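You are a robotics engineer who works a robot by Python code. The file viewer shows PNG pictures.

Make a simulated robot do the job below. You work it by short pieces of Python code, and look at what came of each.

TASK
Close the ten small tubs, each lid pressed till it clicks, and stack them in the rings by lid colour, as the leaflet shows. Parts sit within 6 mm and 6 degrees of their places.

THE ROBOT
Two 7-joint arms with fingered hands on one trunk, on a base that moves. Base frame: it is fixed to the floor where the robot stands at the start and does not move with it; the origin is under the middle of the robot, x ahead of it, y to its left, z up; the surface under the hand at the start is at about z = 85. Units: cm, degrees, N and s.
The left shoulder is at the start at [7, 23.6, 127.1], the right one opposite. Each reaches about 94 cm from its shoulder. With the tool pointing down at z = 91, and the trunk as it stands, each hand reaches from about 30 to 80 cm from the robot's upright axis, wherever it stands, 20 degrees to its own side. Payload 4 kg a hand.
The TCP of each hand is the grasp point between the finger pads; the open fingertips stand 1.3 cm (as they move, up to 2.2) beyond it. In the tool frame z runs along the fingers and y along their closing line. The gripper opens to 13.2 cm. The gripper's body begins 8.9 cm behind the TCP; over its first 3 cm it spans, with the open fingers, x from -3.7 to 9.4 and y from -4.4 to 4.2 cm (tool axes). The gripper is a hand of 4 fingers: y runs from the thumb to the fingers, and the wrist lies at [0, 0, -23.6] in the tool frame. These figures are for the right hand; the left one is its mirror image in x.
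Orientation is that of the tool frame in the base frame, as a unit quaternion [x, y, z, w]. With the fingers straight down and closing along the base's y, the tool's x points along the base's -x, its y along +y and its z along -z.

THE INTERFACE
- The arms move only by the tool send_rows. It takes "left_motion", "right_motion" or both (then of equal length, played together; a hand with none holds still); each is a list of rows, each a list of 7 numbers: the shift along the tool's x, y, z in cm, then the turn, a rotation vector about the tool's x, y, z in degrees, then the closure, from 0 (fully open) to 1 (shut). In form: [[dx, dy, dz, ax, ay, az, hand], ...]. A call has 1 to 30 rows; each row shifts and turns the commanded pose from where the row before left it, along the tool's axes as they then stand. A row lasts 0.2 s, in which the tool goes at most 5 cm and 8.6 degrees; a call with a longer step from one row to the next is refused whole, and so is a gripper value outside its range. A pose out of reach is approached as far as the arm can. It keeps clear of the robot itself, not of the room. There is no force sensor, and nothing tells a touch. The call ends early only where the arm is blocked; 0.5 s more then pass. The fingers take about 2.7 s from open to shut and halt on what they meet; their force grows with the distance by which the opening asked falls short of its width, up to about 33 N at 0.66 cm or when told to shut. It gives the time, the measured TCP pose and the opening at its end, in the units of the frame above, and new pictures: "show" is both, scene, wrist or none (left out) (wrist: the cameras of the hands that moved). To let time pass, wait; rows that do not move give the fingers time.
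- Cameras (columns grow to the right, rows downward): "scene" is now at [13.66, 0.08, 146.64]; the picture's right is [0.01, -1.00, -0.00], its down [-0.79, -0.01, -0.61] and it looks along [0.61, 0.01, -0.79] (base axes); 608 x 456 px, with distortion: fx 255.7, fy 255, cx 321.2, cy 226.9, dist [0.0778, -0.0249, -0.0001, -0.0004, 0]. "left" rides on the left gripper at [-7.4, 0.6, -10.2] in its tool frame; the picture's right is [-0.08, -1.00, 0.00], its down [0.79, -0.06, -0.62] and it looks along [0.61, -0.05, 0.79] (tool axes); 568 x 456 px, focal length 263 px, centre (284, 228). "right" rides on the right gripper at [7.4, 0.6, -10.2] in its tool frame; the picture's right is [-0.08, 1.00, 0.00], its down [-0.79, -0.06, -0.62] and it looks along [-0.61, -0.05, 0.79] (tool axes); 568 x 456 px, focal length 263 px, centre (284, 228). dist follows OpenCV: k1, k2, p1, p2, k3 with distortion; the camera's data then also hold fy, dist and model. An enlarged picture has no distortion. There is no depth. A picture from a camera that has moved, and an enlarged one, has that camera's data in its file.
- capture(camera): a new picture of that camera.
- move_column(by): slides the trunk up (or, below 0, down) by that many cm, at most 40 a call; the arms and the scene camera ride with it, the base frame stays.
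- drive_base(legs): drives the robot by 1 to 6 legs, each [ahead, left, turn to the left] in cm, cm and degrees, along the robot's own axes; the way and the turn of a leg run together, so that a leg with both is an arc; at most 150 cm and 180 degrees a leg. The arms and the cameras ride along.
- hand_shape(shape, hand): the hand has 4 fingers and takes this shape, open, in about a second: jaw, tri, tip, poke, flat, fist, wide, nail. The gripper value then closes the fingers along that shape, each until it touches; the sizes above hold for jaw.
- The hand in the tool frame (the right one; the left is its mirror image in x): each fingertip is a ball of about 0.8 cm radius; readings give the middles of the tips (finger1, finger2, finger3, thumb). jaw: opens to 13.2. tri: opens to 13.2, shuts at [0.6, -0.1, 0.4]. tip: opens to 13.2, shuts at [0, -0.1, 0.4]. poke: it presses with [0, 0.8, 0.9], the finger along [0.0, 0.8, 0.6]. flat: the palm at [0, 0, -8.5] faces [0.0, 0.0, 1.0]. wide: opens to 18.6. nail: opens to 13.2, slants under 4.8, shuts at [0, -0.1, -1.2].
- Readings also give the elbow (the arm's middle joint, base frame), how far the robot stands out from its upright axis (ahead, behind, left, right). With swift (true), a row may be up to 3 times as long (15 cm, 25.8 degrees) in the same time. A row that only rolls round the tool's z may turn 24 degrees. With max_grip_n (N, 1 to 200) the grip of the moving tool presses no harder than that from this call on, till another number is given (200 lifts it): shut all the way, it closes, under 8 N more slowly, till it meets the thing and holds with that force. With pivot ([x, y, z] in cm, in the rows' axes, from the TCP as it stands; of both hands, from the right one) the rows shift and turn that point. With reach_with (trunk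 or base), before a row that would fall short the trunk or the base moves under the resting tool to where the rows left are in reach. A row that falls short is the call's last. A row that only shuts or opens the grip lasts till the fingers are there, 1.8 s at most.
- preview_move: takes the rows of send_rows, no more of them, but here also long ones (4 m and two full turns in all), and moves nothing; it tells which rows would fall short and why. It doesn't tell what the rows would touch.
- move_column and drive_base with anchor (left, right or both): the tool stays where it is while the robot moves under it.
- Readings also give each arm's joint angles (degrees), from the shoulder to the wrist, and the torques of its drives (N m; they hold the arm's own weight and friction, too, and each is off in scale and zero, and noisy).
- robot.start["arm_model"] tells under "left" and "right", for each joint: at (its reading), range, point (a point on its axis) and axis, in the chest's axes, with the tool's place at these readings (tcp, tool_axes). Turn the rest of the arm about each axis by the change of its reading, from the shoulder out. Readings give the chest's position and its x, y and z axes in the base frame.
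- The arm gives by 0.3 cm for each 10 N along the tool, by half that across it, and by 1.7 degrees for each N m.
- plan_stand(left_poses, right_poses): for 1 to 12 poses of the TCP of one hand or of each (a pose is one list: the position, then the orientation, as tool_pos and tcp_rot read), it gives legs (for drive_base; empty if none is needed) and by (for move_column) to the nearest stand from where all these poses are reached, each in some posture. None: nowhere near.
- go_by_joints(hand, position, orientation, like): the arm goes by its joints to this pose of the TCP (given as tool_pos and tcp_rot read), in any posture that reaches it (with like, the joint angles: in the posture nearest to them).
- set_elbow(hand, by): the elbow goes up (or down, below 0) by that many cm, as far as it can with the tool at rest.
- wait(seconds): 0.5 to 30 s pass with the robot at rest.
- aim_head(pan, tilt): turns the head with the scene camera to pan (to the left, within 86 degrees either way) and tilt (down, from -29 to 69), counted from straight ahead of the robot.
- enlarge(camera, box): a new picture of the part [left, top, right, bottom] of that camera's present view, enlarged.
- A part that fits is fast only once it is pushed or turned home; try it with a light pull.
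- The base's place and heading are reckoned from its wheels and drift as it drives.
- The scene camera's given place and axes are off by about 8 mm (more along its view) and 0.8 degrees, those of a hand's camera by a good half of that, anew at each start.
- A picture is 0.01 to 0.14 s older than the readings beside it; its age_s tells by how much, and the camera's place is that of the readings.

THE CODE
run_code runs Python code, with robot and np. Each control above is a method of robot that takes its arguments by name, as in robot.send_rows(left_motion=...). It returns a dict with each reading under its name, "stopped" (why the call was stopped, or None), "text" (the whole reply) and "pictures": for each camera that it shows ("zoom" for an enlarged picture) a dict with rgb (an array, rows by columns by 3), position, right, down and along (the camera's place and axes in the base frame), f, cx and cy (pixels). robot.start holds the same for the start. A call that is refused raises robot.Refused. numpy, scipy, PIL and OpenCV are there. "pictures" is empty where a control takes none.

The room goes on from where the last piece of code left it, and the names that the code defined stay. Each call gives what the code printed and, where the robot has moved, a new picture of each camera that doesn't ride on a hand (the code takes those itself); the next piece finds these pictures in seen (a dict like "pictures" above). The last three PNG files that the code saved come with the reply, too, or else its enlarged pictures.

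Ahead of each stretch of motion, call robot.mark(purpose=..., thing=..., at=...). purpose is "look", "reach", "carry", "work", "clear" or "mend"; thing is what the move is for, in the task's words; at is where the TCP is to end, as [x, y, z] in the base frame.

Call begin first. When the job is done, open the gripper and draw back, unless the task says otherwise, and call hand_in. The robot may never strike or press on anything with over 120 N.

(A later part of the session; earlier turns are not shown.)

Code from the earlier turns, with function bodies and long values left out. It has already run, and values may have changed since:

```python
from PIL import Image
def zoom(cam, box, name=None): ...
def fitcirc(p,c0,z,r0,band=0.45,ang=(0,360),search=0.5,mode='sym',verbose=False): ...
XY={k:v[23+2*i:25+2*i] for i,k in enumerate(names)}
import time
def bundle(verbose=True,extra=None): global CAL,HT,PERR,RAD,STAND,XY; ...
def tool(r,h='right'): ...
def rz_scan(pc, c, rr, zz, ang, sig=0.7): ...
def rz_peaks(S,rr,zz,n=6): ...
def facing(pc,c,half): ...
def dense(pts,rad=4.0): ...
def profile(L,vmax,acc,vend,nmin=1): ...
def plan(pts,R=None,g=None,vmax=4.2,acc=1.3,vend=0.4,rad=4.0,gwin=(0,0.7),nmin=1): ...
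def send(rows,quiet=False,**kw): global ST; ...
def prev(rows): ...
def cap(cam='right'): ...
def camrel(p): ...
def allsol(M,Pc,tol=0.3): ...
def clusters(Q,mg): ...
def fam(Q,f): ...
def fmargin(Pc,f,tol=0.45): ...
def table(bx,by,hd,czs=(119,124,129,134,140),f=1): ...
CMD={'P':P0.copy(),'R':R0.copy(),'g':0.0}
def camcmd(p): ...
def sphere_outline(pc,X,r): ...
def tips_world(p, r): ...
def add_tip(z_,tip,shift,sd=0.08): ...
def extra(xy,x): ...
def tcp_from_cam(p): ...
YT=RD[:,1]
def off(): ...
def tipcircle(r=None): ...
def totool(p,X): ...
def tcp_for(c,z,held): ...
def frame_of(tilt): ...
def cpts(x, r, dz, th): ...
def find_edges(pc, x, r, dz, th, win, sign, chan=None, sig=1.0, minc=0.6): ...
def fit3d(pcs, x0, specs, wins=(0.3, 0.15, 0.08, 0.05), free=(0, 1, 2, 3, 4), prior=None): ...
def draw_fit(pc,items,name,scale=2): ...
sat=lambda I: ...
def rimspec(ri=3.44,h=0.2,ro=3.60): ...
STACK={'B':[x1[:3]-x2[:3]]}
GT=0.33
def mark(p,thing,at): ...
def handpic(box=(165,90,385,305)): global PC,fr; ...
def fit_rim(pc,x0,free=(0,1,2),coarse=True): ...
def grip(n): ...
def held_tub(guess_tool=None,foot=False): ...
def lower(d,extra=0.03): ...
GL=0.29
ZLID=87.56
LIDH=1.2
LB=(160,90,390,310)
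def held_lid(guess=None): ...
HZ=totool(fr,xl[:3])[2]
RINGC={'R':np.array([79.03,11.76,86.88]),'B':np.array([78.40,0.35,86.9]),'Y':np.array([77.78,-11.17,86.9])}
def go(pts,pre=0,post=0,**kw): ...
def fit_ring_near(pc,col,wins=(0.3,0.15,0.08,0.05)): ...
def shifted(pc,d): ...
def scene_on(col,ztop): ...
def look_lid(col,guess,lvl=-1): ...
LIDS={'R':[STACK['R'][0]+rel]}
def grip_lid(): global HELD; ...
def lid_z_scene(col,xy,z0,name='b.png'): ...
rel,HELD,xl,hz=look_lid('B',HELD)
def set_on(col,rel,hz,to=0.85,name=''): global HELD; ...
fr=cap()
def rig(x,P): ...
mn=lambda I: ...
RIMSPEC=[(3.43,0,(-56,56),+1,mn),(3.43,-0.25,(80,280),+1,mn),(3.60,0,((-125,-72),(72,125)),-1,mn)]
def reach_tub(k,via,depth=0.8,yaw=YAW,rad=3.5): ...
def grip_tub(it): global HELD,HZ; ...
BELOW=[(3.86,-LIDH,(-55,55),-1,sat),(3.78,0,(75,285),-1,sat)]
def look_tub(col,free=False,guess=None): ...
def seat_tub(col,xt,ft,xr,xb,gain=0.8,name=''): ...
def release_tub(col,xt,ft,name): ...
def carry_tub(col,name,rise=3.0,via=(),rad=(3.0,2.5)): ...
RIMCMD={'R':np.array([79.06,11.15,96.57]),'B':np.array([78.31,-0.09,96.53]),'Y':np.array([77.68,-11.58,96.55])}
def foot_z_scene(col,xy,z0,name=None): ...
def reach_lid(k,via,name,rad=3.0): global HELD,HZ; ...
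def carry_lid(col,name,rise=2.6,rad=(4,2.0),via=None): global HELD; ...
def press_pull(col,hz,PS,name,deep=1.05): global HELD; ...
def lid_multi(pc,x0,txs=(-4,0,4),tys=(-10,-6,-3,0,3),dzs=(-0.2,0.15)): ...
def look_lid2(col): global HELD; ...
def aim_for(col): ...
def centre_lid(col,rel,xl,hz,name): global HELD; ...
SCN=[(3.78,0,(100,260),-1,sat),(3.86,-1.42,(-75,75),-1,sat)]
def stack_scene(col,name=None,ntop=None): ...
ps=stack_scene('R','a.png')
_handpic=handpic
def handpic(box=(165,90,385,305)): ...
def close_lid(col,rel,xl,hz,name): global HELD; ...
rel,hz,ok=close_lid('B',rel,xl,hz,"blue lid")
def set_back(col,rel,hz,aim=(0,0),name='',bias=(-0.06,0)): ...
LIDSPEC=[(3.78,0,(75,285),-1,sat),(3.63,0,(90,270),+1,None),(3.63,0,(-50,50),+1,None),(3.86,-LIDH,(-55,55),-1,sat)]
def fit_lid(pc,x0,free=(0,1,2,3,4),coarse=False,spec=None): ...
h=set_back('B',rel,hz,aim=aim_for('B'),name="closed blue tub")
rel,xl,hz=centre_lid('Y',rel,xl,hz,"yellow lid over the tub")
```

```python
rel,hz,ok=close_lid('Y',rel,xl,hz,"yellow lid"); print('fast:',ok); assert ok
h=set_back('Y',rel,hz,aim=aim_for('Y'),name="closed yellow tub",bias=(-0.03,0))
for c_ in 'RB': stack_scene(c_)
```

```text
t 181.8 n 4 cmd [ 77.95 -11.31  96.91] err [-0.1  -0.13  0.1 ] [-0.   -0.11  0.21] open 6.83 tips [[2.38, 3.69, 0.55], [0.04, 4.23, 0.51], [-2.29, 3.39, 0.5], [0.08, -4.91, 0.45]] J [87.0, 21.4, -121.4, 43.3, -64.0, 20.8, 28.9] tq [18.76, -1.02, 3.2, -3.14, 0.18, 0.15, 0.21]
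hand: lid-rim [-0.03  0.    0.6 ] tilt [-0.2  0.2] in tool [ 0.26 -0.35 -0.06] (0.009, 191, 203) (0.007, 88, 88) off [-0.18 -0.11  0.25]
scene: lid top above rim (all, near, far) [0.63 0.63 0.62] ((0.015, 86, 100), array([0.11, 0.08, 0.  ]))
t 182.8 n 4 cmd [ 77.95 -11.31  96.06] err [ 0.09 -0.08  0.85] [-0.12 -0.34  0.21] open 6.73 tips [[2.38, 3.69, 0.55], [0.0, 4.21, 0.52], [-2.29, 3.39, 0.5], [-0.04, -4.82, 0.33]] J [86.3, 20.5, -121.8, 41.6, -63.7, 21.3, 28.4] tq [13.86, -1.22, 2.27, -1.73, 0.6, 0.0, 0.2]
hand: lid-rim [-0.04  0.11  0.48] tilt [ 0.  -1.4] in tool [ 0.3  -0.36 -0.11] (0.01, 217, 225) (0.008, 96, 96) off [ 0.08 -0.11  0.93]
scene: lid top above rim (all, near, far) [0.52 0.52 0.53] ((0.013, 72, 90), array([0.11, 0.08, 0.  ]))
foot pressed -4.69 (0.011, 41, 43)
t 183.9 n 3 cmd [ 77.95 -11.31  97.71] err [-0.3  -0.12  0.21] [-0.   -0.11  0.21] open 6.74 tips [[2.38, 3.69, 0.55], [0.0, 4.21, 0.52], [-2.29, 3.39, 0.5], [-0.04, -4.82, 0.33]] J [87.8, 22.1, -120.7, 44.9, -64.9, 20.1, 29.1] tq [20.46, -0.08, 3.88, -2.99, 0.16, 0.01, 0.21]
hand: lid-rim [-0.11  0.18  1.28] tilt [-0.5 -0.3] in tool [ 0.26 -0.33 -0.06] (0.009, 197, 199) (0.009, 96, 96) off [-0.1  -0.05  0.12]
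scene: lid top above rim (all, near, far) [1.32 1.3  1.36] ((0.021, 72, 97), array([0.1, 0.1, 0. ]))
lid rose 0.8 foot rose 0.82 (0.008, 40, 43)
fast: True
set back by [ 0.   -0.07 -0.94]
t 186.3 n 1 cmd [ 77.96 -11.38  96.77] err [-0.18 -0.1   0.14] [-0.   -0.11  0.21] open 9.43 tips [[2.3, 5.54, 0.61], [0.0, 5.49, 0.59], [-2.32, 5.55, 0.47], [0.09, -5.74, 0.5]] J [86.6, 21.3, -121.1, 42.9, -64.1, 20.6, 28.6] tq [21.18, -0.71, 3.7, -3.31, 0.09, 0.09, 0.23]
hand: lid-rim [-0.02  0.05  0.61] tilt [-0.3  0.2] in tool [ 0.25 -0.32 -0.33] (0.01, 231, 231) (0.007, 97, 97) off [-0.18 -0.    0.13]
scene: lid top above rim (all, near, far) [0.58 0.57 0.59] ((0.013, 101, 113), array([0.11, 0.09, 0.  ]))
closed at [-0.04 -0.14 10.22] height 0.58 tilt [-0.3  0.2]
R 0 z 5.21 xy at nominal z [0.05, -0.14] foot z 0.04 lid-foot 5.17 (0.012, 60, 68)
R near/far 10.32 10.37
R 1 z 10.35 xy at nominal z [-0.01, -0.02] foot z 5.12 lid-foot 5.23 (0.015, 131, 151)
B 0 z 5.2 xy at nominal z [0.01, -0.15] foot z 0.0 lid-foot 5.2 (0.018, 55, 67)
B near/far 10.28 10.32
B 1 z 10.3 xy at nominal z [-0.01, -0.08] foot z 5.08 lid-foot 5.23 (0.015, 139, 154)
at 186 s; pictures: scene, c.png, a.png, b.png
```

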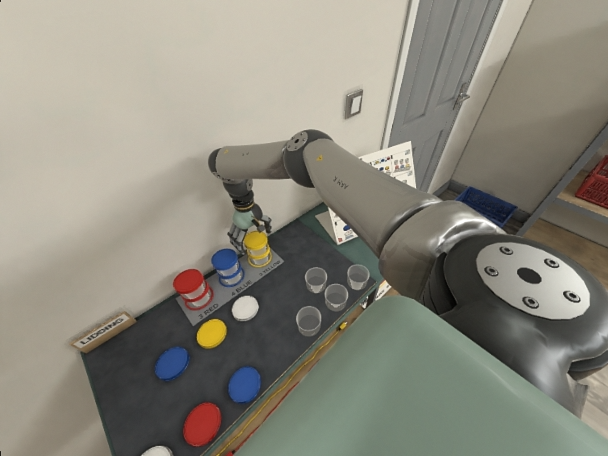

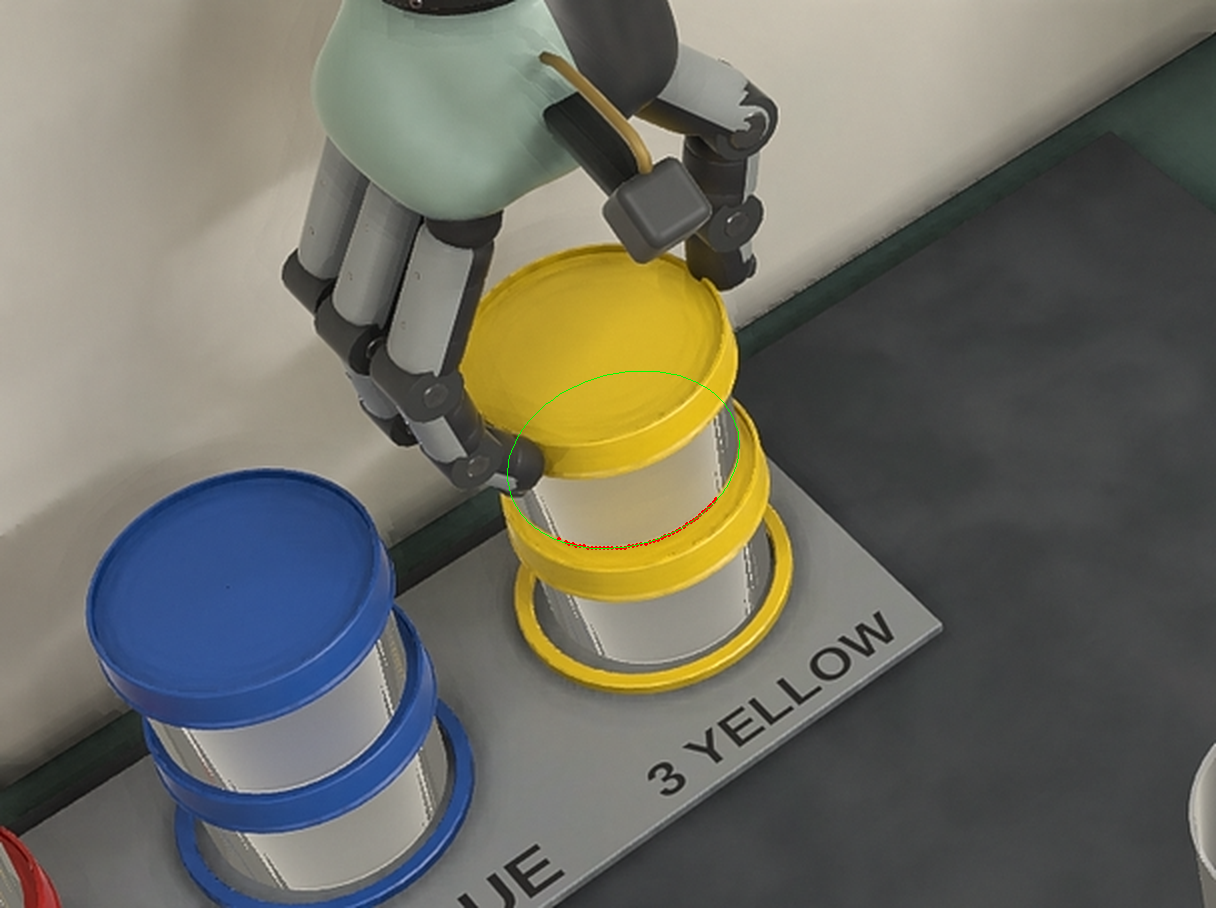

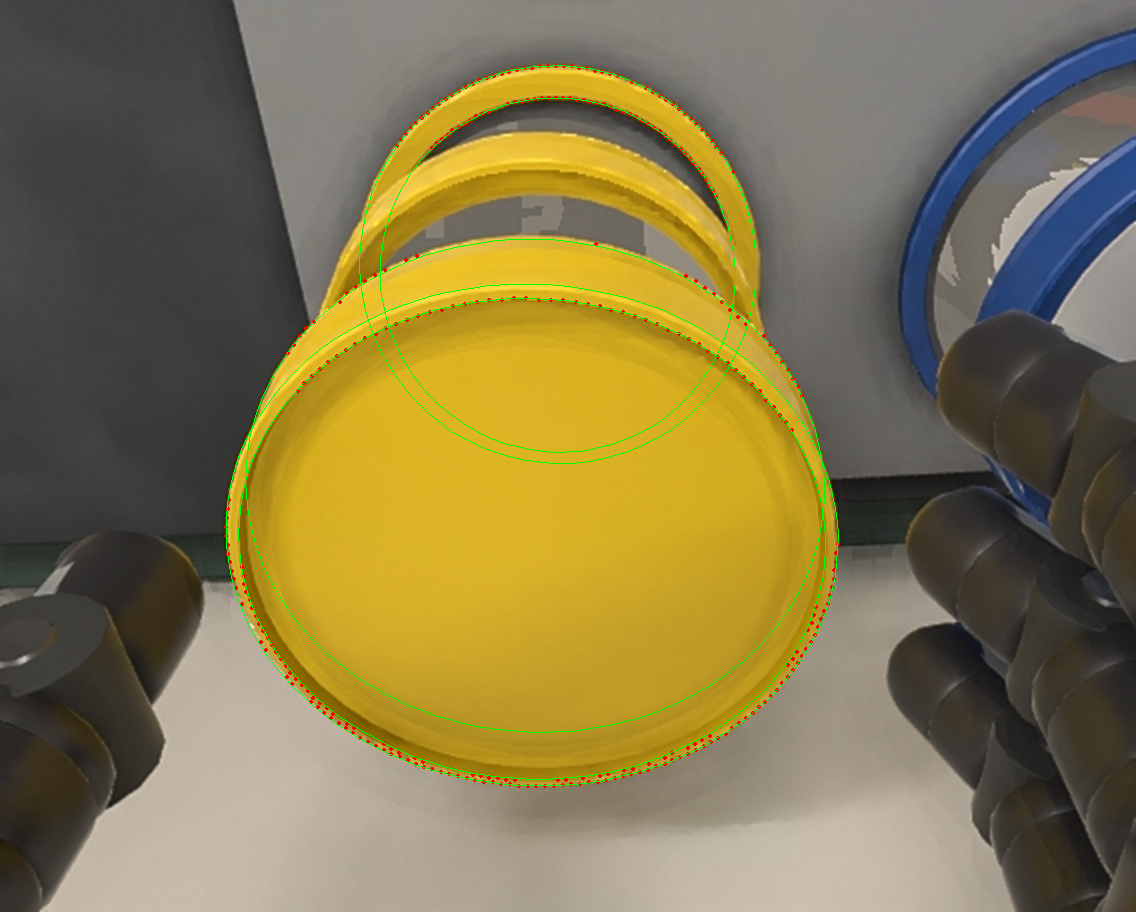

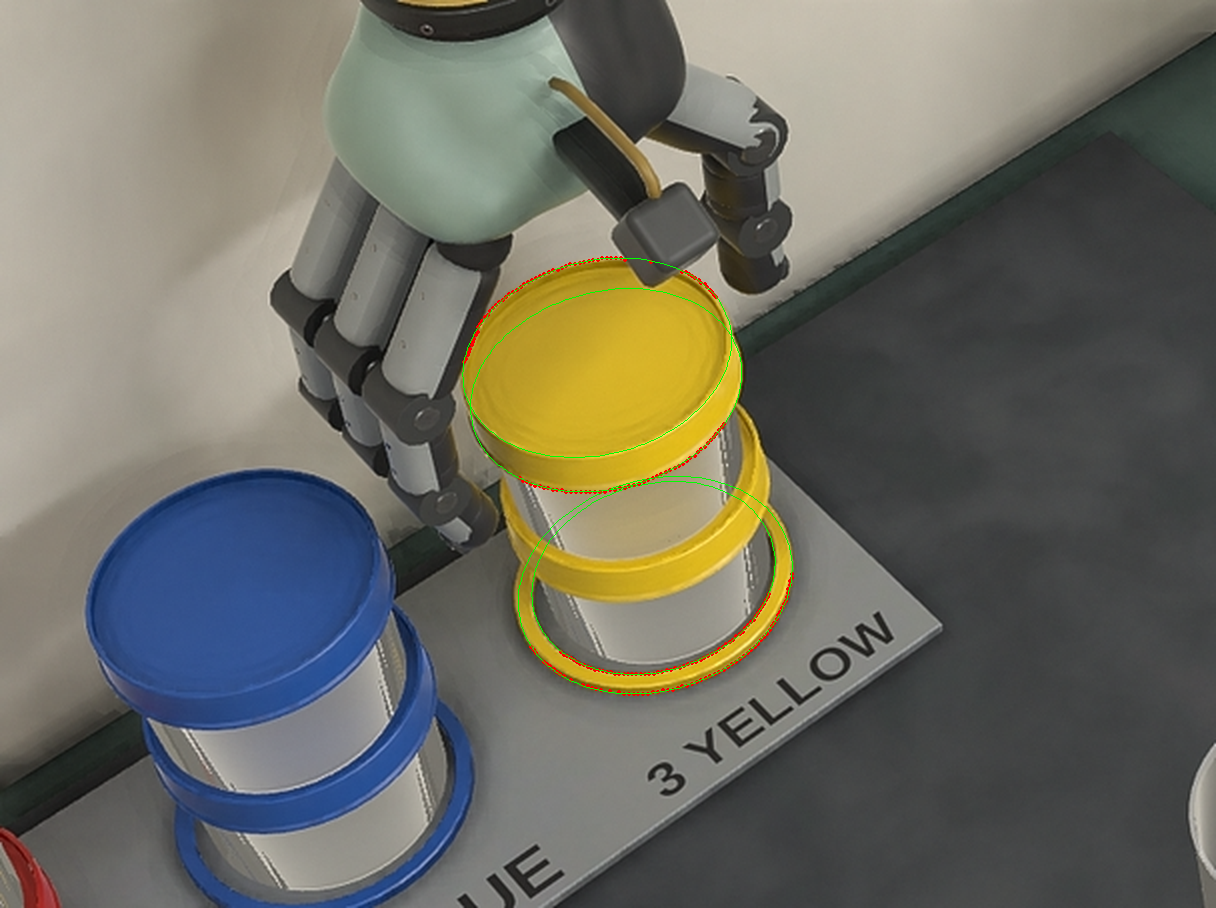

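```python
OFF=np.array([-0.13,-0.17,0.1])
for c_ in 'RBY': LIDS[c_][-1][2]=10.24
def release_tub(col,xt,ft,name):
    mark("clear",name,CMD['P']+[0,0,5])
    send([[0,0,0,0,0,0,GT]])
    xt,ft,xr,xb=look_tub(col,free=True,guess=np.r_[ft[:2],xt[2]])
    x5,_,q=fit3d(PC,xt,RIMSPEC,wins=(0.08,0.05))
    rel=np.r_[xt[:2]-xr[:2],LIDS[col][-1][2]+xt[2]-xb[2]]
    STACK[col].append(rel); print('rim rel ring',rel.round(2),'rim above lid below',(xt[2]-xb[2]).round(2),'tilt',x5[3:].round(1))
    LIDS[col][-1][:2]=xb[:2]-xr[:2]; RIMCMD[col]=xt[:3]-off(); print('rim, commanded frame',RIMCMD[col].round(2))
it=reach_tub('T02',[CMD['P']+[0,0,4.0]],rad=[2.0,3.5]); grip_tub(it)
xt,ft,xr,xb=carry_tub('Y',"tub onto the yellow stack",via=[CMD['P']+[0,0,7.2],np.r_[67,-17,104.5]],rad=(2.5,8,2.5))
seat_tub('Y',xt,ft,xr,xb,name="tub on the yellow stack")
```

```text
t 190.3 n 14 cmd [ 45.49 -27.85  90.25] err [-0.21 -0.15 -0.  ] [ 0.11 -0.12  0.21] open 8.88 tips [[2.37, 5.3, 0.59], [-0.09, 5.29, 0.57], [-2.3, 5.29, 0.5], [0.01, -5.37, 0.39]] J [82.2, 80.1, -121.6, 103.7, -51.6, -10.0, 21.6] tq [8.07, 0.93, 5.2, 0.33, -0.02, 0.09, 0.26]
tub [ 45.29 -28.13  91.04   0.     0.  ] (0.003, 205, 205) in tool [ 0.1  -0.18 -0.87] off [-0.09 -0.11 -0.08]
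t 192.0 n 1 cmd [ 45.49 -27.85  90.25] err [-0.19 -0.14  0.01] [-0.   -0.11  0.21] open 6.45 tips [[2.28, 3.29, 0.59], [0.09, 4.0, 0.48], [-2.31, 3.22, 0.53], [0.04, -4.77, 0.4]] J [82.3, 80.1, -121.6, 103.7, -51.6, -10.0, 21.6] tq [8.11, 1.4, 5.12, 0.55, 0.06, 0.03, 0.25]
tipcircle (array([ 0.04, -0.41,  4.36]), array([-0.03,  0.06, -0.03,  0.  ]))
held [ 45.26 -28.3   91.05  -0.03  -0.01] (0.007, 205, 205) in tool [ 0.13 -0.37 -0.87] foot [ 45.27 -28.31  86.15] tips [ 0.04 -0.41  4.36]
t 196.4 n 16 cmd [ 77.86 -11.21 101.78] err [-0.1  -0.03 -0.03] [-0.   -0.11  0.21] open 6.17 tips [[2.33, 3.06, 0.5], [0.0, 3.81, 0.47], [-2.3, 3.11, 0.5], [0.0, -4.68, 0.42]] J [90.8, 24.4, -116.4, 48.3, -70.1, 17.4, 28.1] tq [20.69, -0.61, 4.31, -2.48, 0.17, 0.08, 0.2]
held [ 77.64 -11.7  102.67  -0.14  -0.26] (0.006, 172, 175) in tool [ 0.12 -0.47 -0.86] foot [ 77.66 -11.71  97.77] tips [-0.02 -0.44  4.23]
lid below rel ring [-0.07 -0.12 10.39] (0.008, 140, 150) known [-0.04 -0.14 10.24] | foot rel ring [-0.01  0.   10.87] (0.007, 60, 60) | foot rel lid [0.06 0.13 0.48] off [-0.07 -0.03  0.03]
lower by [-0.03 -0.07 -0.78]
t 197.1 n 2 cmd [ 77.83 -11.28 101.  ] err [-0.05 -0.13  0.04] [-0.   -0.11  0.21] open 6.17 tips [[2.33, 3.06, 0.5], [0.0, 3.81, 0.47], [-2.3, 3.11, 0.5], [0.0, -4.68, 0.42]] J [90.0, 24.1, -116.5, 47.5, -69.5, 17.4, 27.9] tq [20.52, -0.96, 4.32, -2.56, 0.1, -0.01, 0.21]
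held [ 77.55 -11.74 101.83  -0.01  -0.18] (0.006, 175, 177) in tool [ 0.12 -0.47 -0.86] foot [ 77.56 -11.74  96.93] tips [-0.02 -0.44  4.23]
lid below rel ring [-0.04 -0.14 10.24] (0.006, 133, 147) known [-0.04 -0.14 10.24] | foot rel ring [ 0.01 -0.15 10.03] (0.006, 81, 81) | foot rel lid [ 0.05 -0.01 -0.21] off [-0.13  0.   -0.03]
t 198.9 n 1 cmd [ 77.83 -11.28 101.  ] err [-0.06 -0.12  0.06] [-0.   -0.11  0.21] open 8.95 tips [[2.31, 5.22, 0.6], [0.04, 5.17, 0.51], [-2.33, 5.11, 0.53], [0.1, -5.41, 0.42]] J [90.0, 24.1, -116.5, 47.6, -69.5, 17.4, 27.9] tq [20.7, -0.83, 4.34, -2.63, 0.07, 0.1, 0.24]
free tub [ 77.54 -11.69 101.78   0.     0.  ] (0.006, 174, 176)
lid below rel ring [-0.04 -0.13 10.27] (0.005, 147, 155) known [-0.04 -0.14 10.24] | foot rel ring [-0.   -0.1   9.98] (0.007, 68, 68) | foot rel lid [ 0.04  0.04 -0.28] off [-0.15  0.01 -0.01]
rim rel ring [-0.   -0.1  14.86] rim above lid below 4.62 tilt [-0.1 -0.1]
rim, commanded frame [ 77.69 -11.7  101.79]
at 199 s; pictures: scene, c.png, a.png
```

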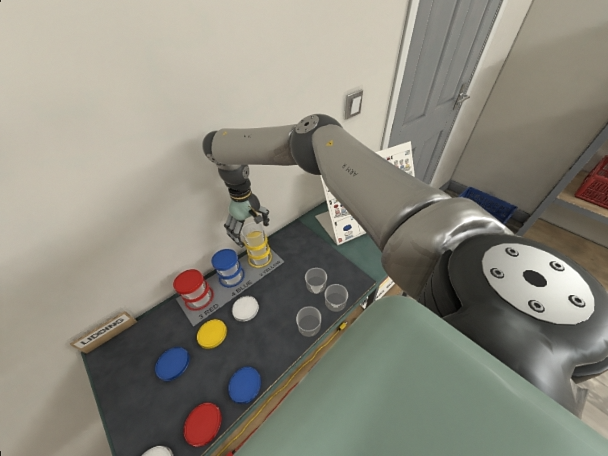

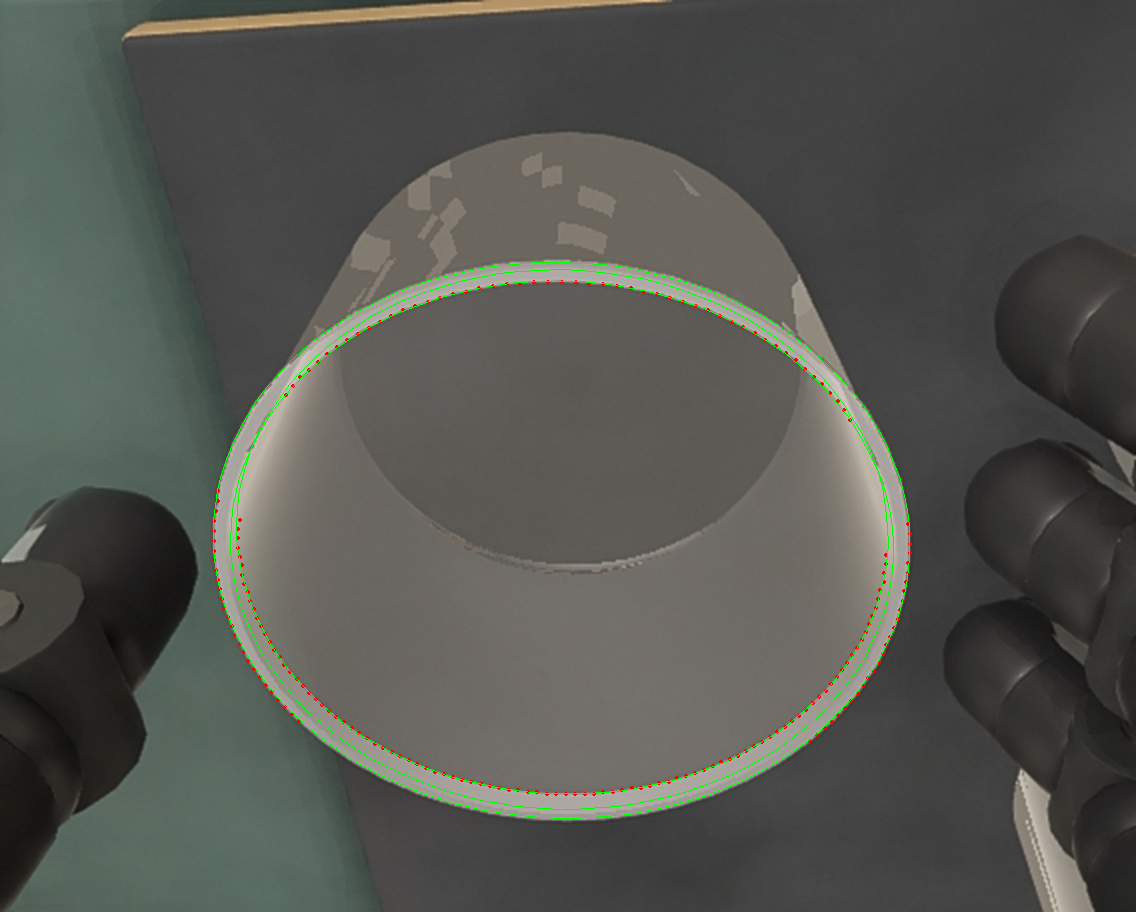

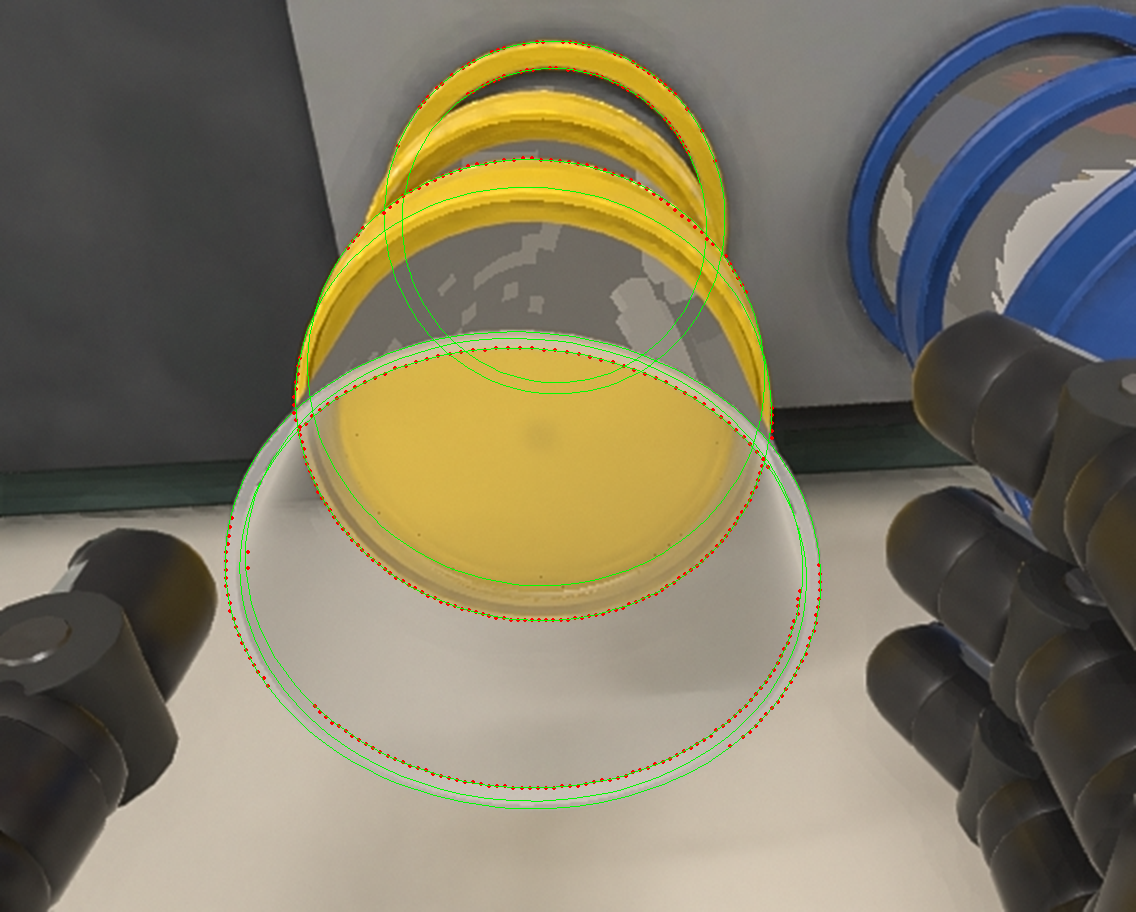

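```python
OFF=np.array([-0.11,-0.12,0.03])
it=reach_tub('T11',[CMD['P']+[0,0,5.0]],rad=[2.0,4.5]); grip_tub(it)
xt,ft,xr,xb=carry_tub('B',"tub onto the blue stack",rise=4.2,rad=(8,2.5))
seat_tub('B',xt,ft,xr,xb,name="tub on the blue stack")
```

```text
t 202.4 n 12 cmd [ 54.89 -17.45  90.32] err [0.06 0.07 0.01] [-0.   -0.11  0.21] open 8.91 tips [[2.31, 5.22, 0.6], [0.04, 5.17, 0.51], [-2.33, 5.11, 0.53], [0.0, -5.42, 0.39]] J [82.0, 59.8, -117.8, 98.8, -55.9, -9.2, 38.4] tq [12.81, 0.44, 5.46, 0.29, -0.01, 0.06, 0.24]
tub [ 54.67 -17.69  91.19   0.     0.  ] (0.003, 203, 203) in tool [ 0.19 -0.25 -0.78] off [-0.01  0.    0.1 ]
t 204.1 n 1 cmd [ 54.89 -17.45  90.32] err [0.06 0.08 0.01] [-0.   -0.11  0.21] open 6.49 tips [[2.26, 3.47, 0.54], [0.03, 3.97, 0.46], [-2.25, 2.99, 0.45], [0.01, -4.79, 0.47]] J [82.0, 59.8, -117.8, 98.8, -55.9, -9.2, 38.4] tq [12.76, 0.85, 5.71, 0.59, 0.08, 0.02, 0.24]
tipcircle (array([ 0.4 , -0.44,  4.36]), array([-0.03,  0.06, -0.03,  0.  ]))
held [ 54.62 -17.81  91.19  -0.13   0.01] (0.003, 203, 203) in tool [ 0.24 -0.39 -0.77] foot [ 54.62 -17.82  86.29] tips [ 0.4  -0.44  4.36]
t 208.4 n 15 cmd [ 78.64   0.26 101.95] err [-0.01 -0.24  0.21] [-0.   -0.11  0.21] open 6.25 tips [[2.23, 3.32, 0.48], [-0.01, 3.83, 0.47], [-2.23, 2.85, 0.47], [-0.04, -4.73, 0.38]] J [91.4, 13.2, -117.4, 48.1, -69.9, 18.6, 39.0] tq [21.56, -0.34, 4.39, -2.87, 0.03, 0.01, 0.26]
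held [ 78.29  -0.36 102.94  -0.07  -0.42] (0.005, 191, 192) in tool [ 0.25 -0.49 -0.78] foot [78.33 -0.37 98.04] tips [ 0.38 -0.48  4.26]
lid below rel ring [-0.1  -0.07 10.36] (0.008, 128, 136) known [-0.06 -0.06 10.24] | foot rel ring [ 0.02 -0.22 11.14] (0.006, 60, 60) | foot rel lid [ 0.12 -0.15  0.78] off [-0.07 -0.15  0.21]
lower by [-0.07  0.14 -1.08]
t 209.1 n 2 cmd [ 78.57   0.4  100.87] err [ 0.08 -0.26  0.07] [-0.   -0.11  0.21] open 6.25 tips [[2.26, 3.17, 0.51], [-0.01, 3.83, 0.47], [-2.23, 2.85, 0.47], [-0.04, -4.73, 0.38]] J [90.3, 12.7, -117.5, 47.0, -69.1, 18.3, 38.9] tq [20.46, -0.82, 3.84, -2.74, 0.07, 0.16, 0.2]
held [ 78.27  -0.19 101.72  -0.08  -0.37] (0.005, 193, 193) in tool [ 0.25 -0.49 -0.78] foot [78.3  -0.19 96.82] tips [ 0.26 -0.5   4.23]
lid below rel ring [-0.07 -0.07 10.05] (0.005, 130, 136) known [-0.06 -0.06 10.24] | foot rel ring [-0.02 -0.11  9.92] (0.007, 66, 66) | foot rel lid [ 0.05 -0.03 -0.14] off [-0.02 -0.11  0.06]
t 210.9 n 1 cmd [ 78.57   0.4  100.87] err [-0.03 -0.08  0.02] [ 0.11 -0.    0.21] open 8.92 tips [[2.31, 5.19, 0.48], [-0.02, 5.23, 0.65], [-2.33, 5.19, 0.47], [0.03, -5.51, 0.37]] J [90.1, 12.8, -117.5, 47.3, -69.0, 18.2, 39.0] tq [21.09, -1.05, 4.21, -3.16, 0.08, 0.11, 0.25]
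free tub [ 78.12  -0.32 101.85   0.     0.  ] (0.004, 203, 203)
lid below rel ring [-0.1  -0.08 10.27] (0.006, 131, 140) known [-0.06 -0.06 10.24] | foot rel ring [-0.16 -0.16 10.05] (0.006, 57, 57) | foot rel lid [-0.06 -0.08 -0.23] off [-0.13 -0.21 -0.03]
rim rel ring [-0.16 -0.16 14.91] rim above lid below 4.67 tilt [-0.  -0.2]
rim, commanded frame [ 78.25  -0.11 101.87]
at 211 s; pictures: scene, c.png, a.png
```

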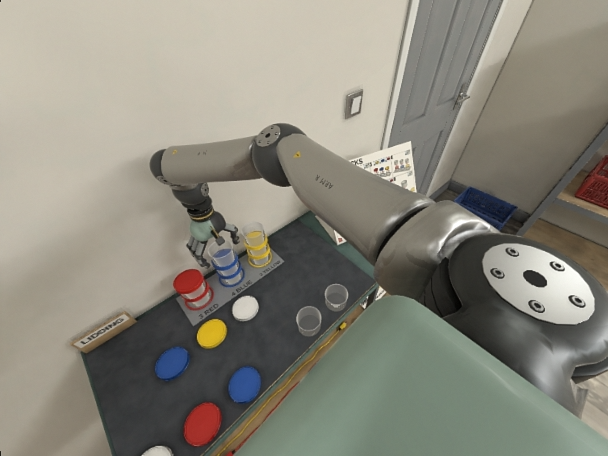

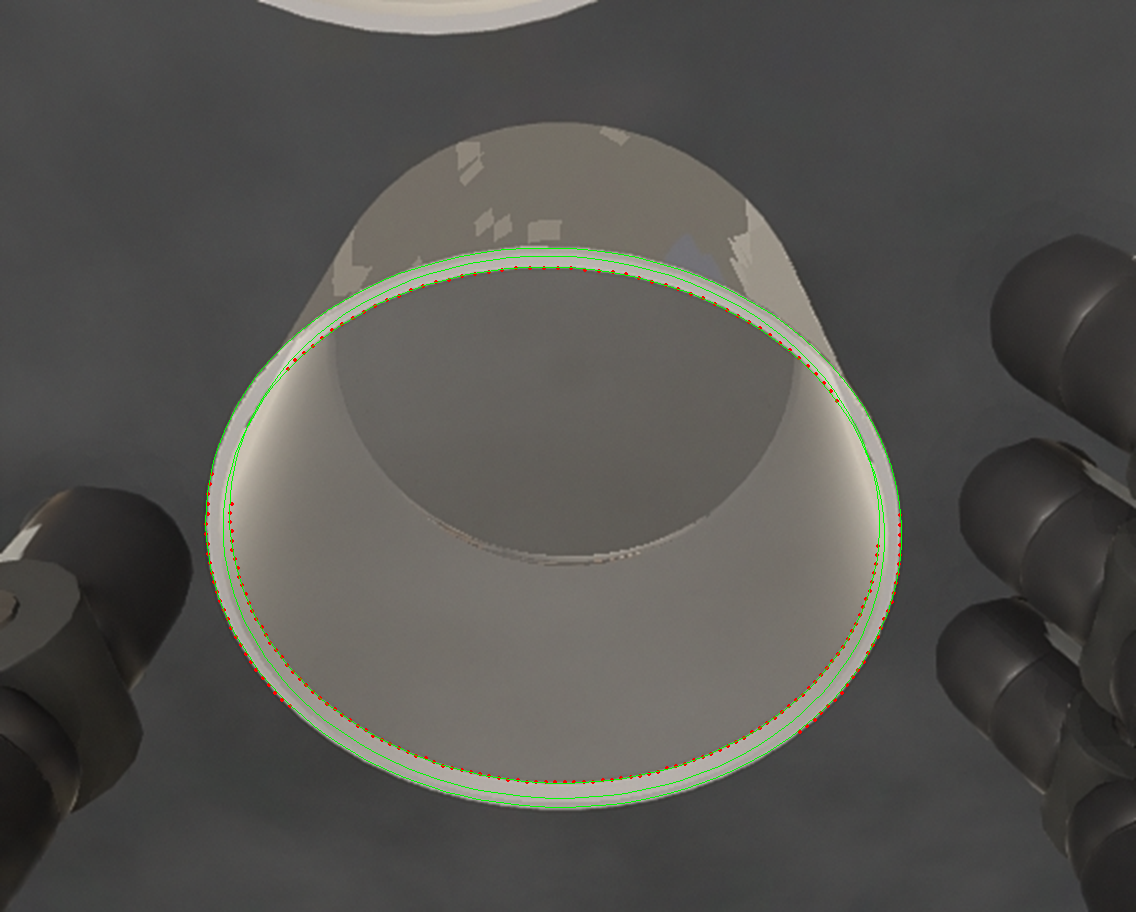

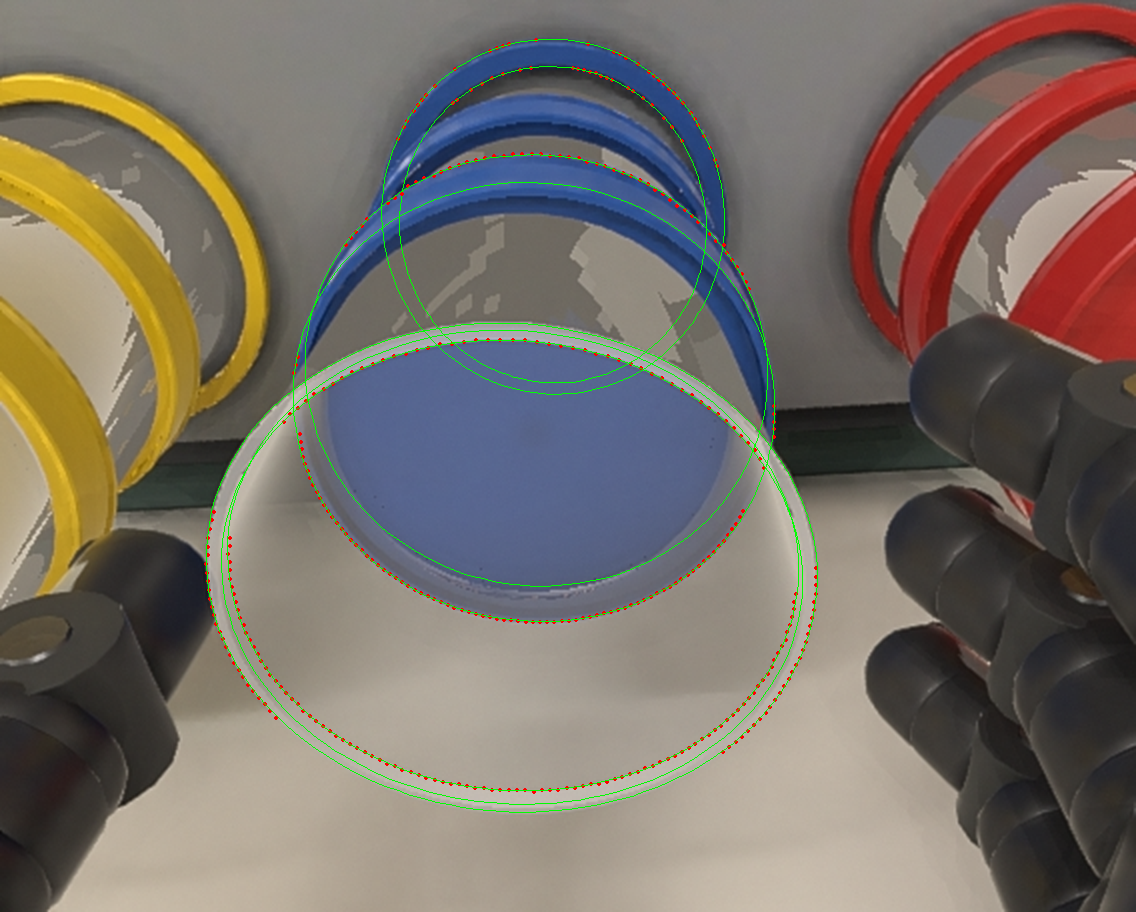

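```python
it=reach_tub('T00',[CMD['P']+[0,0,5.2]],rad=[2.0,4.5]); grip_tub(it)
OFF=np.array([-0.1,-0.1,0.05])
xt,ft,xr,xb=carry_tub('R',"tub onto the red stack",rise=4.2,rad=(10,2.5))
x5,_,q=fit3d(PC,xb,BELOW,wins=(0.1,0.07,0.05)); print('tilt of the lid below',x5[3:].round(1),q)
seat_tub('R',xt,ft,xr,xb,name="tub on the red stack")
```

```text
t 214.8 n 14 cmd [46.79 -5.96 90.32] err [-0.2  -0.19 -0.07] [ 0.11 -0.    0.21] open 8.86 tips [[2.31, 5.19, 0.48], [-0.02, 5.23, 0.65], [-2.33, 5.19, 0.47], [0.01, -5.45, 0.38]] J [81.0, 53.4, -121.8, 118.3, -56.5, -22.5, 60.8] tq [11.93, 0.13, 4.83, 2.16, 0.02, 0.16, 0.25]
tub [46.54 -6.08 91.22  0.    0.  ] (0.007, 204, 204) in tool [ 0.03 -0.02 -0.79] off [-0.22 -0.1   0.1 ]
t 216.5 n 1 cmd [46.79 -5.96 90.32] err [-0.2  -0.21 -0.07] [ 0.11 -0.    0.21] open 6.5 tips [[2.32, 3.31, 0.5], [0.06, 4.09, 0.52], [-2.31, 3.21, 0.45], [0.04, -4.65, 0.41]] J [81.0, 53.4, -121.8, 118.3, -56.6, -22.5, 60.8] tq [11.95, 0.29, 4.83, 2.33, 0.01, 0.02, 0.24]
tipcircle (array([ 0.08, -0.32,  4.32]), array([-0.05,  0.09, -0.05,  0.01]))
held [46.47 -6.42 91.22  0.09 -0.08] (0.003, 204, 205) in tool [ 0.09 -0.35 -0.79] foot [46.48 -6.41 86.32] tips [ 0.08 -0.32  4.32]
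t 221.2 n 17 cmd [ 79.22  11.74 101.89] err [-0.06  0.01 -0.05] [ 0.11 -0.    0.21] open 6.23 tips [[2.32, 3.31, 0.5], [0.03, 3.96, 0.49], [-2.31, 3.21, 0.45], [0.03, -4.48, 0.3]] J [90.5, -3.8, -124.5, 36.7, -67.8, 27.1, 47.0] tq [21.18, -1.37, 2.8, -4.44, 0.1, 0.19, 0.2]
held [ 79.1   11.37 102.69  -0.18  -0.19] (0.006, 191, 192) in tool [ 0.08 -0.32 -0.82] foot [79.11 11.35 97.79] tips [ 0.08 -0.26  4.22]
lid below rel ring [-0.09 -0.04 10.29] (0.007, 133, 140) known [-0.11 -0.03 10.24] | foot rel ring [ 0.01 -0.03 10.91] (0.006, 88, 88) | foot rel lid [0.1  0.01 0.62] off [-0.03 -0.06 -0.01]
tilt of the lid below [-0.1 -0.5] (0.007, 133, 133)
lower by [-0.05  0.   -0.92]
t 222.0 n 2 cmd [ 79.17  11.75 100.96] err [-0.09 -0.12  0.11] [0.   0.11 0.21] open 6.23 tips [[2.32, 3.31, 0.5], [0.03, 3.96, 0.49], [-2.31, 3.21, 0.45], [0.03, -4.48, 0.3]] J [89.4, -4.3, -125.0, 35.6, -67.1, 27.2, 46.8] tq [21.33, -0.35, 3.25, -3.75, 0.12, 0.03, 0.29]
held [ 79.06  11.42 101.9   -0.5   -0.12] (0.006, 193, 193) in tool [ 0.08 -0.33 -0.83] foot [79.07 11.38 97.  ] tips [ 0.08 -0.26  4.22]
lid below rel ring [-0.12  0.03 10.42] (0.008, 132, 148) known [-0.11 -0.03 10.24] | foot rel ring [-0.09 -0.   10.12] (0.005, 68, 68) | foot rel lid [ 0.04 -0.03 -0.3 ] off [-0.01 -0.    0.11]
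t 223.6 n 1 cmd [ 79.17  11.75 100.96] err [-0.09 -0.17  0.1 ] [ 0.11 -0.    0.21] open 8.8 tips [[2.38, 5.21, 0.54], [-0.03, 5.27, 0.49], [-2.34, 5.19, 0.5], [0.0, -5.39, 0.3]] J [89.4, -4.1, -124.9, 35.8, -67.1, 27.0, 46.9] tq [21.25, -0.86, 3.06, -4.02, 0.11, 0.07, 0.22]
free tub [ 79.06  11.36 101.9    0.     0.  ] (0.006, 201, 203)
lid below rel ring [-0.12 -0.   10.4 ] (0.008, 141, 152) known [-0.11 -0.03 10.24] | foot rel ring [-0.11 -0.   10.12] (0.006, 71, 71) | foot rel lid [ 0.01 -0.   -0.28] off [-0.01 -0.05  0.09]
rim rel ring [-0.11 -0.   14.86] rim above lid below 4.62 tilt [-0.1 -0.2]
rim, commanded frame [ 79.06  11.41 101.81]
at 224 s; pictures: scene, c.png, a.png
```

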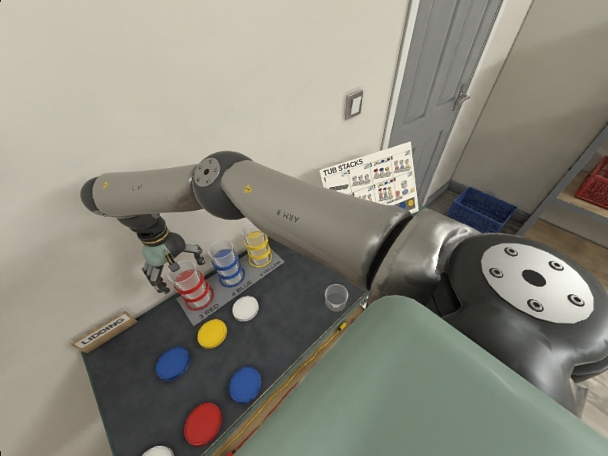

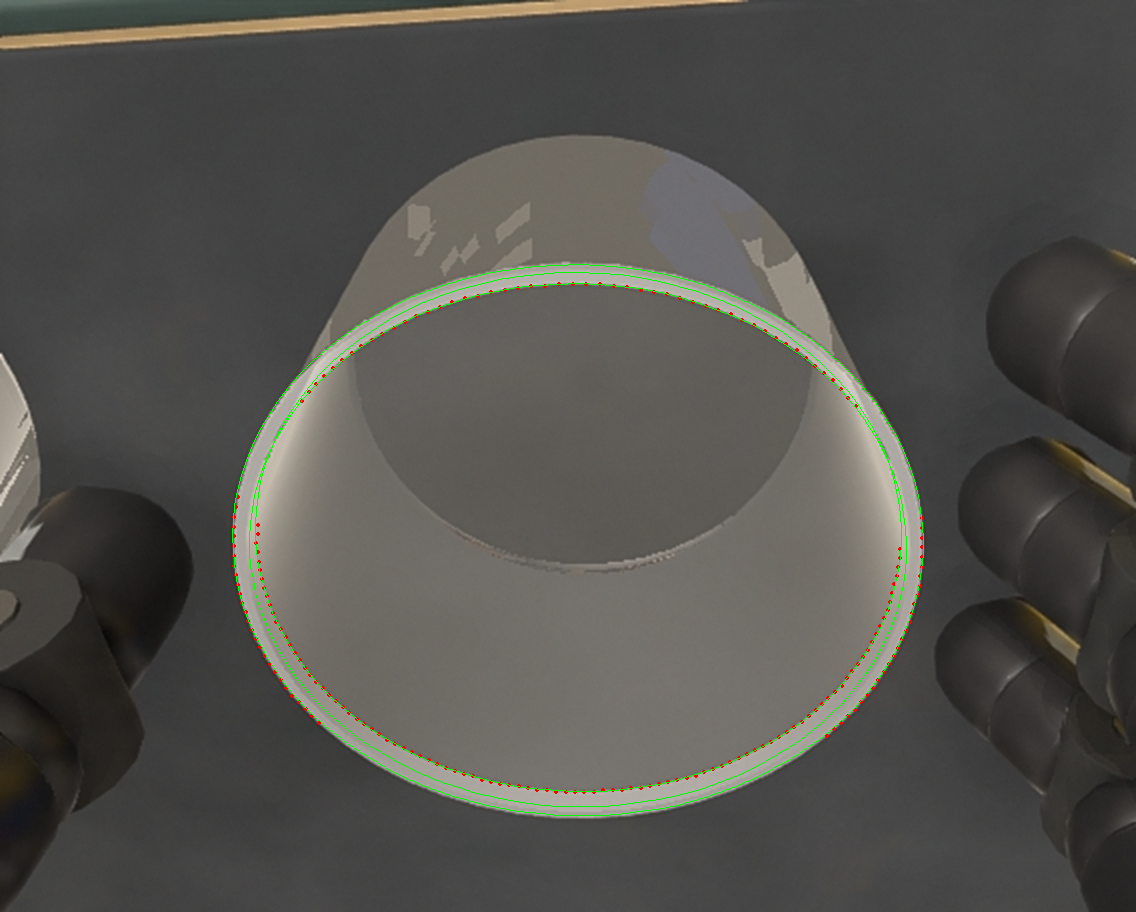

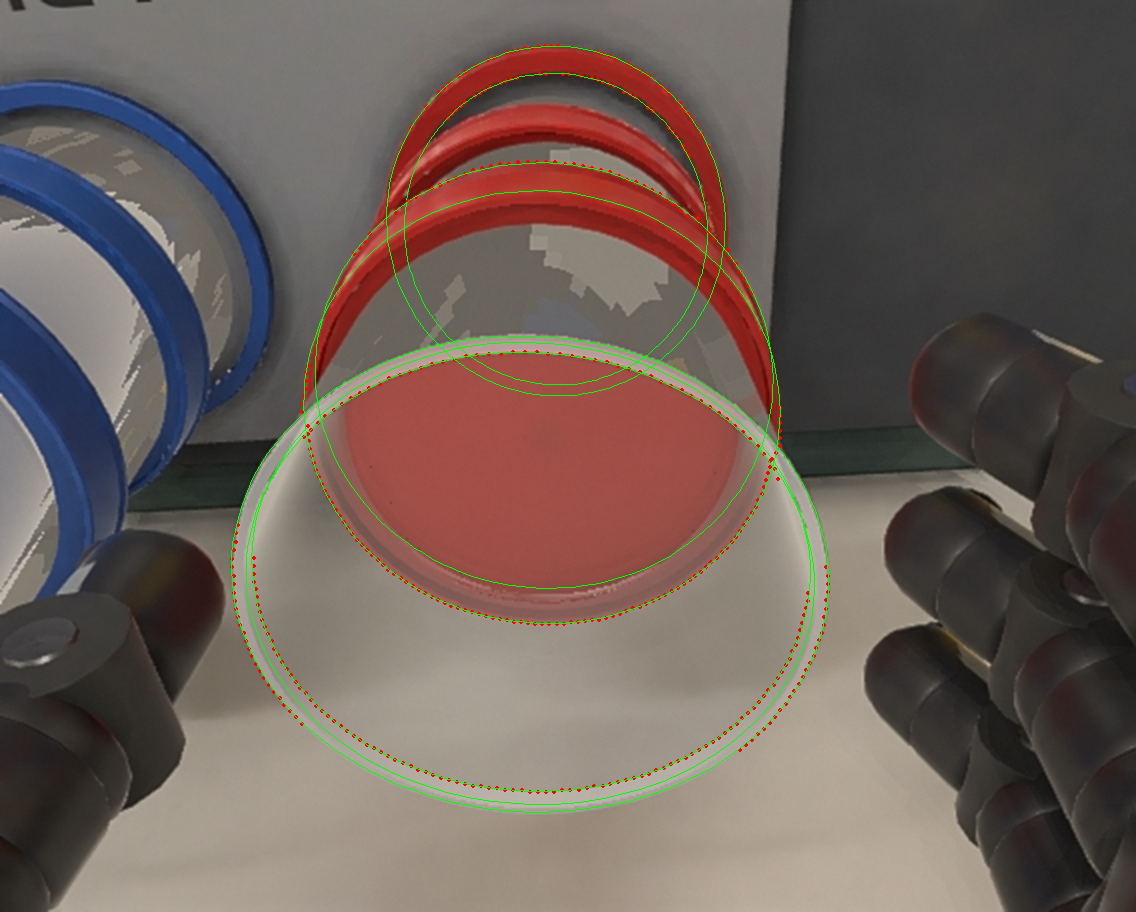

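```python
NEARLID=[(3.86,-LIDH,(-40,40),-1,sat)]
def ref_lid(pc,col,xr):
    L=LIDS[col][len(STACK[col])-2]
    x,E,q=fit3d(pc,np.r_[xr[:3]+L,0,0],NEARLID,free=(0,1),wins=(0.2,0.1,0.06)); return x[:2]-xr[:2]-L[:2],(x,E),q
xr,_,_=fit_ring_near(PC,'R'); print('near-arc bias',ref_lid(PC,'R',xr)[0].round(2))
def look_lid(col,guess,lvl=-1):
    rim=RINGC[col]+STACK[col][lvl]
    pc=handpic((160,50,410,310)); P,R=tcp_from_cam(fr); xl,El,q=fit_lid(pc,np.r_[P+R@guess,0,0])
    xr,Er,q2=fit_ring_near(pc,col); rel=xl[:3]-xr[:3]-STACK[col][lvl]; it=totool(fr,xl[:3])
    dl,item,q3=ref_lid(pc,col,xr)
    if q3[1]>25: rel[:2]-=0.6*dl
    print('hand: lid-rim',rel.round(2),'tilt',xl[3:].round(1),'in tool',it.round(2),q,q2,'lid below moved',dl.round(2),q3,'off',off().round(2))
    draw_fit(pc,[(xl,El),(xr,Er),item],'a.png')
    z=lid_z_scene(col,rim[:2]+rel[:2],rim[2]+rel[2]); print('scene: lid top above rim (all, near, far)',np.round(np.array(z[:3])-rim[2],2),z[3:])
    return rel,it,xl,z[0]-rim[2]
def reach_lid(k,via,name,rad=3.0):
    global HZ,HELD
    tg=np.r_[XY[k],ZLID+0.03]+0.25*YT-[-0.05,-0.12,0.03]; mark("reach",name,tg)
    go(list(via)+[tg+[0,0,6],tg],g=GL,rad=rad,gwin=(0.3,0.6),vend=0.2)
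    pc=handpic(LB); x,E,q=fit_lid(pc,np.r_[XY[k],ZLID,0,0],coarse=True); it=totool(fr,x[:3]); draw_fit(pc,[(x,E)],'c.png')
    print('lid on mat',x.round(2),q,'in tool',it.round(2),'off',off().round(2)); HZ=it[2]
    assert abs(it[0])<0.5 and abs(it[1]+0.2)<0.55 and -0.25<it[2]<0.5,'not centred'
    if it[2]>0.17:
        send(plan([CMD['P']-[0,0,it[2]-0.05]],vmax=0.3)); HZ=0.05
reach_lid('R3',[CMD['P']+[0,0,5.0]],"red lid",rad=[2.0,5.0]); grip_lid()
rel,xl,hz=carry_lid('R',"red lid to the red stack",rad=(14,2.0))
rel,xl,hz=centre_lid('R',rel,xl,hz,"red lid over the tub")
```

```text
near-arc bias [ 0.03 -0.02]
t 227.7 n 15 cmd [48.7  26.97 87.56] err [-0.04 -0.18 -0.15] [ 0.11 -0.    0.21] open 9.34 tips [[2.27, 5.47, 0.63], [0.03, 5.5, 0.68], [-2.38, 5.37, 0.51], [0.04, -5.56, 0.4]] J [74.3, -2.9, -116.2, 88.8, -64.2, -15.4, 93.0] tq [14.81, -3.6, 5.95, 1.4, 0.04, 0.18, 0.22]
lid on mat [48.67 26.81 87.64 -0.16  0.1 ] (0.01, 274, 277) in tool [ 0.1   0.05 -0.21] off [ 0.07 -0.22 -0.14]
t 229.4 n 1 cmd [48.7  26.97 87.56] err [-0.06 -0.18 -0.14] [0.   0.   0.21] open 7.1 tips [[2.35, 3.64, 0.59], [-0.01, 4.42, 0.57], [-2.35, 3.72, 0.45], [0.03, -4.93, 0.37]] J [74.4, -2.9, -116.2, 88.8, -64.3, -15.4, 93.0] tq [14.58, -3.67, 5.82, 1.48, 0.06, 0.1, 0.23]
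tipcircle (array([-0.07, -0.28,  4.64]), array([-0.03,  0.06, -0.03,  0.  ]))
held lid [48.59 26.41 87.63 -0.13  0.14] (0.009, 262, 273) in tool [ 0.14 -0.36 -0.2 ] tips [-0.07 -0.28  4.64]
t 233.8 n 17 cmd [ 79.19  11.76 103.66] err [ 0.1  -0.11 -0.1 ] [0.   0.   0.21] open 6.97 tips [[2.28, 3.82, 0.52], [0.04, 4.38, 0.57], [-2.35, 3.72, 0.45], [-0.01, -4.76, 0.47]] J [93.4, -3.5, -127.8, 40.0, -65.8, 30.3, 50.2] tq [21.36, -0.1, 3.34, -4.18, 0.07, 0.08, 0.25]
hand: lid-rim [0.25 0.21 1.84] tilt [0.1 0.2] in tool [ 0.11 -0.22 -0.12] (0.008, 185, 185) (0.001, 49, 49) lid below moved [ 0.03 -0.05] (0.013, 31, 33) off [ 0.02 -0.05 -0.21]
scene: lid top above rim (all, near, far) [1.99 1.9  2.01] ((0.036, 37, 101), array([0.19, 0.18, 0.  ]))
centre by [-0.2  -0.17 -0.27]
t 234.5 n 2 cmd [ 78.99  11.59 103.39] err [-0.07  0.01 -0.06] [ 0.11 -0.    0.21] open 6.97 tips [[2.28, 3.82, 0.52], [0.04, 4.38, 0.57], [-2.35, 3.72, 0.45], [-0.01, -4.76, 0.47]] J [93.5, -2.5, -126.9, 41.7, -65.7, 29.1, 50.7] tq [20.94, -1.16, 3.18, -4.48, 0.16, 0.18, 0.17]
hand: lid-rim [-0.08  0.01  1.65] tilt [0.2 0.4] in tool [ 0.11 -0.21 -0.13] (0.008, 183, 193) (0.001, 56, 56) lid below moved [ 0.03 -0.02] (0.014, 32, 34) off [ 0.07 -0.13 -0.14]
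scene: lid top above rim (all, near, far) [1.82 1.81 1.82] ((0.011, 103, 108), array([0.18, 0.17, 0.  ]))
at 235 s; pictures: scene, c.png, a.png, b.png
```

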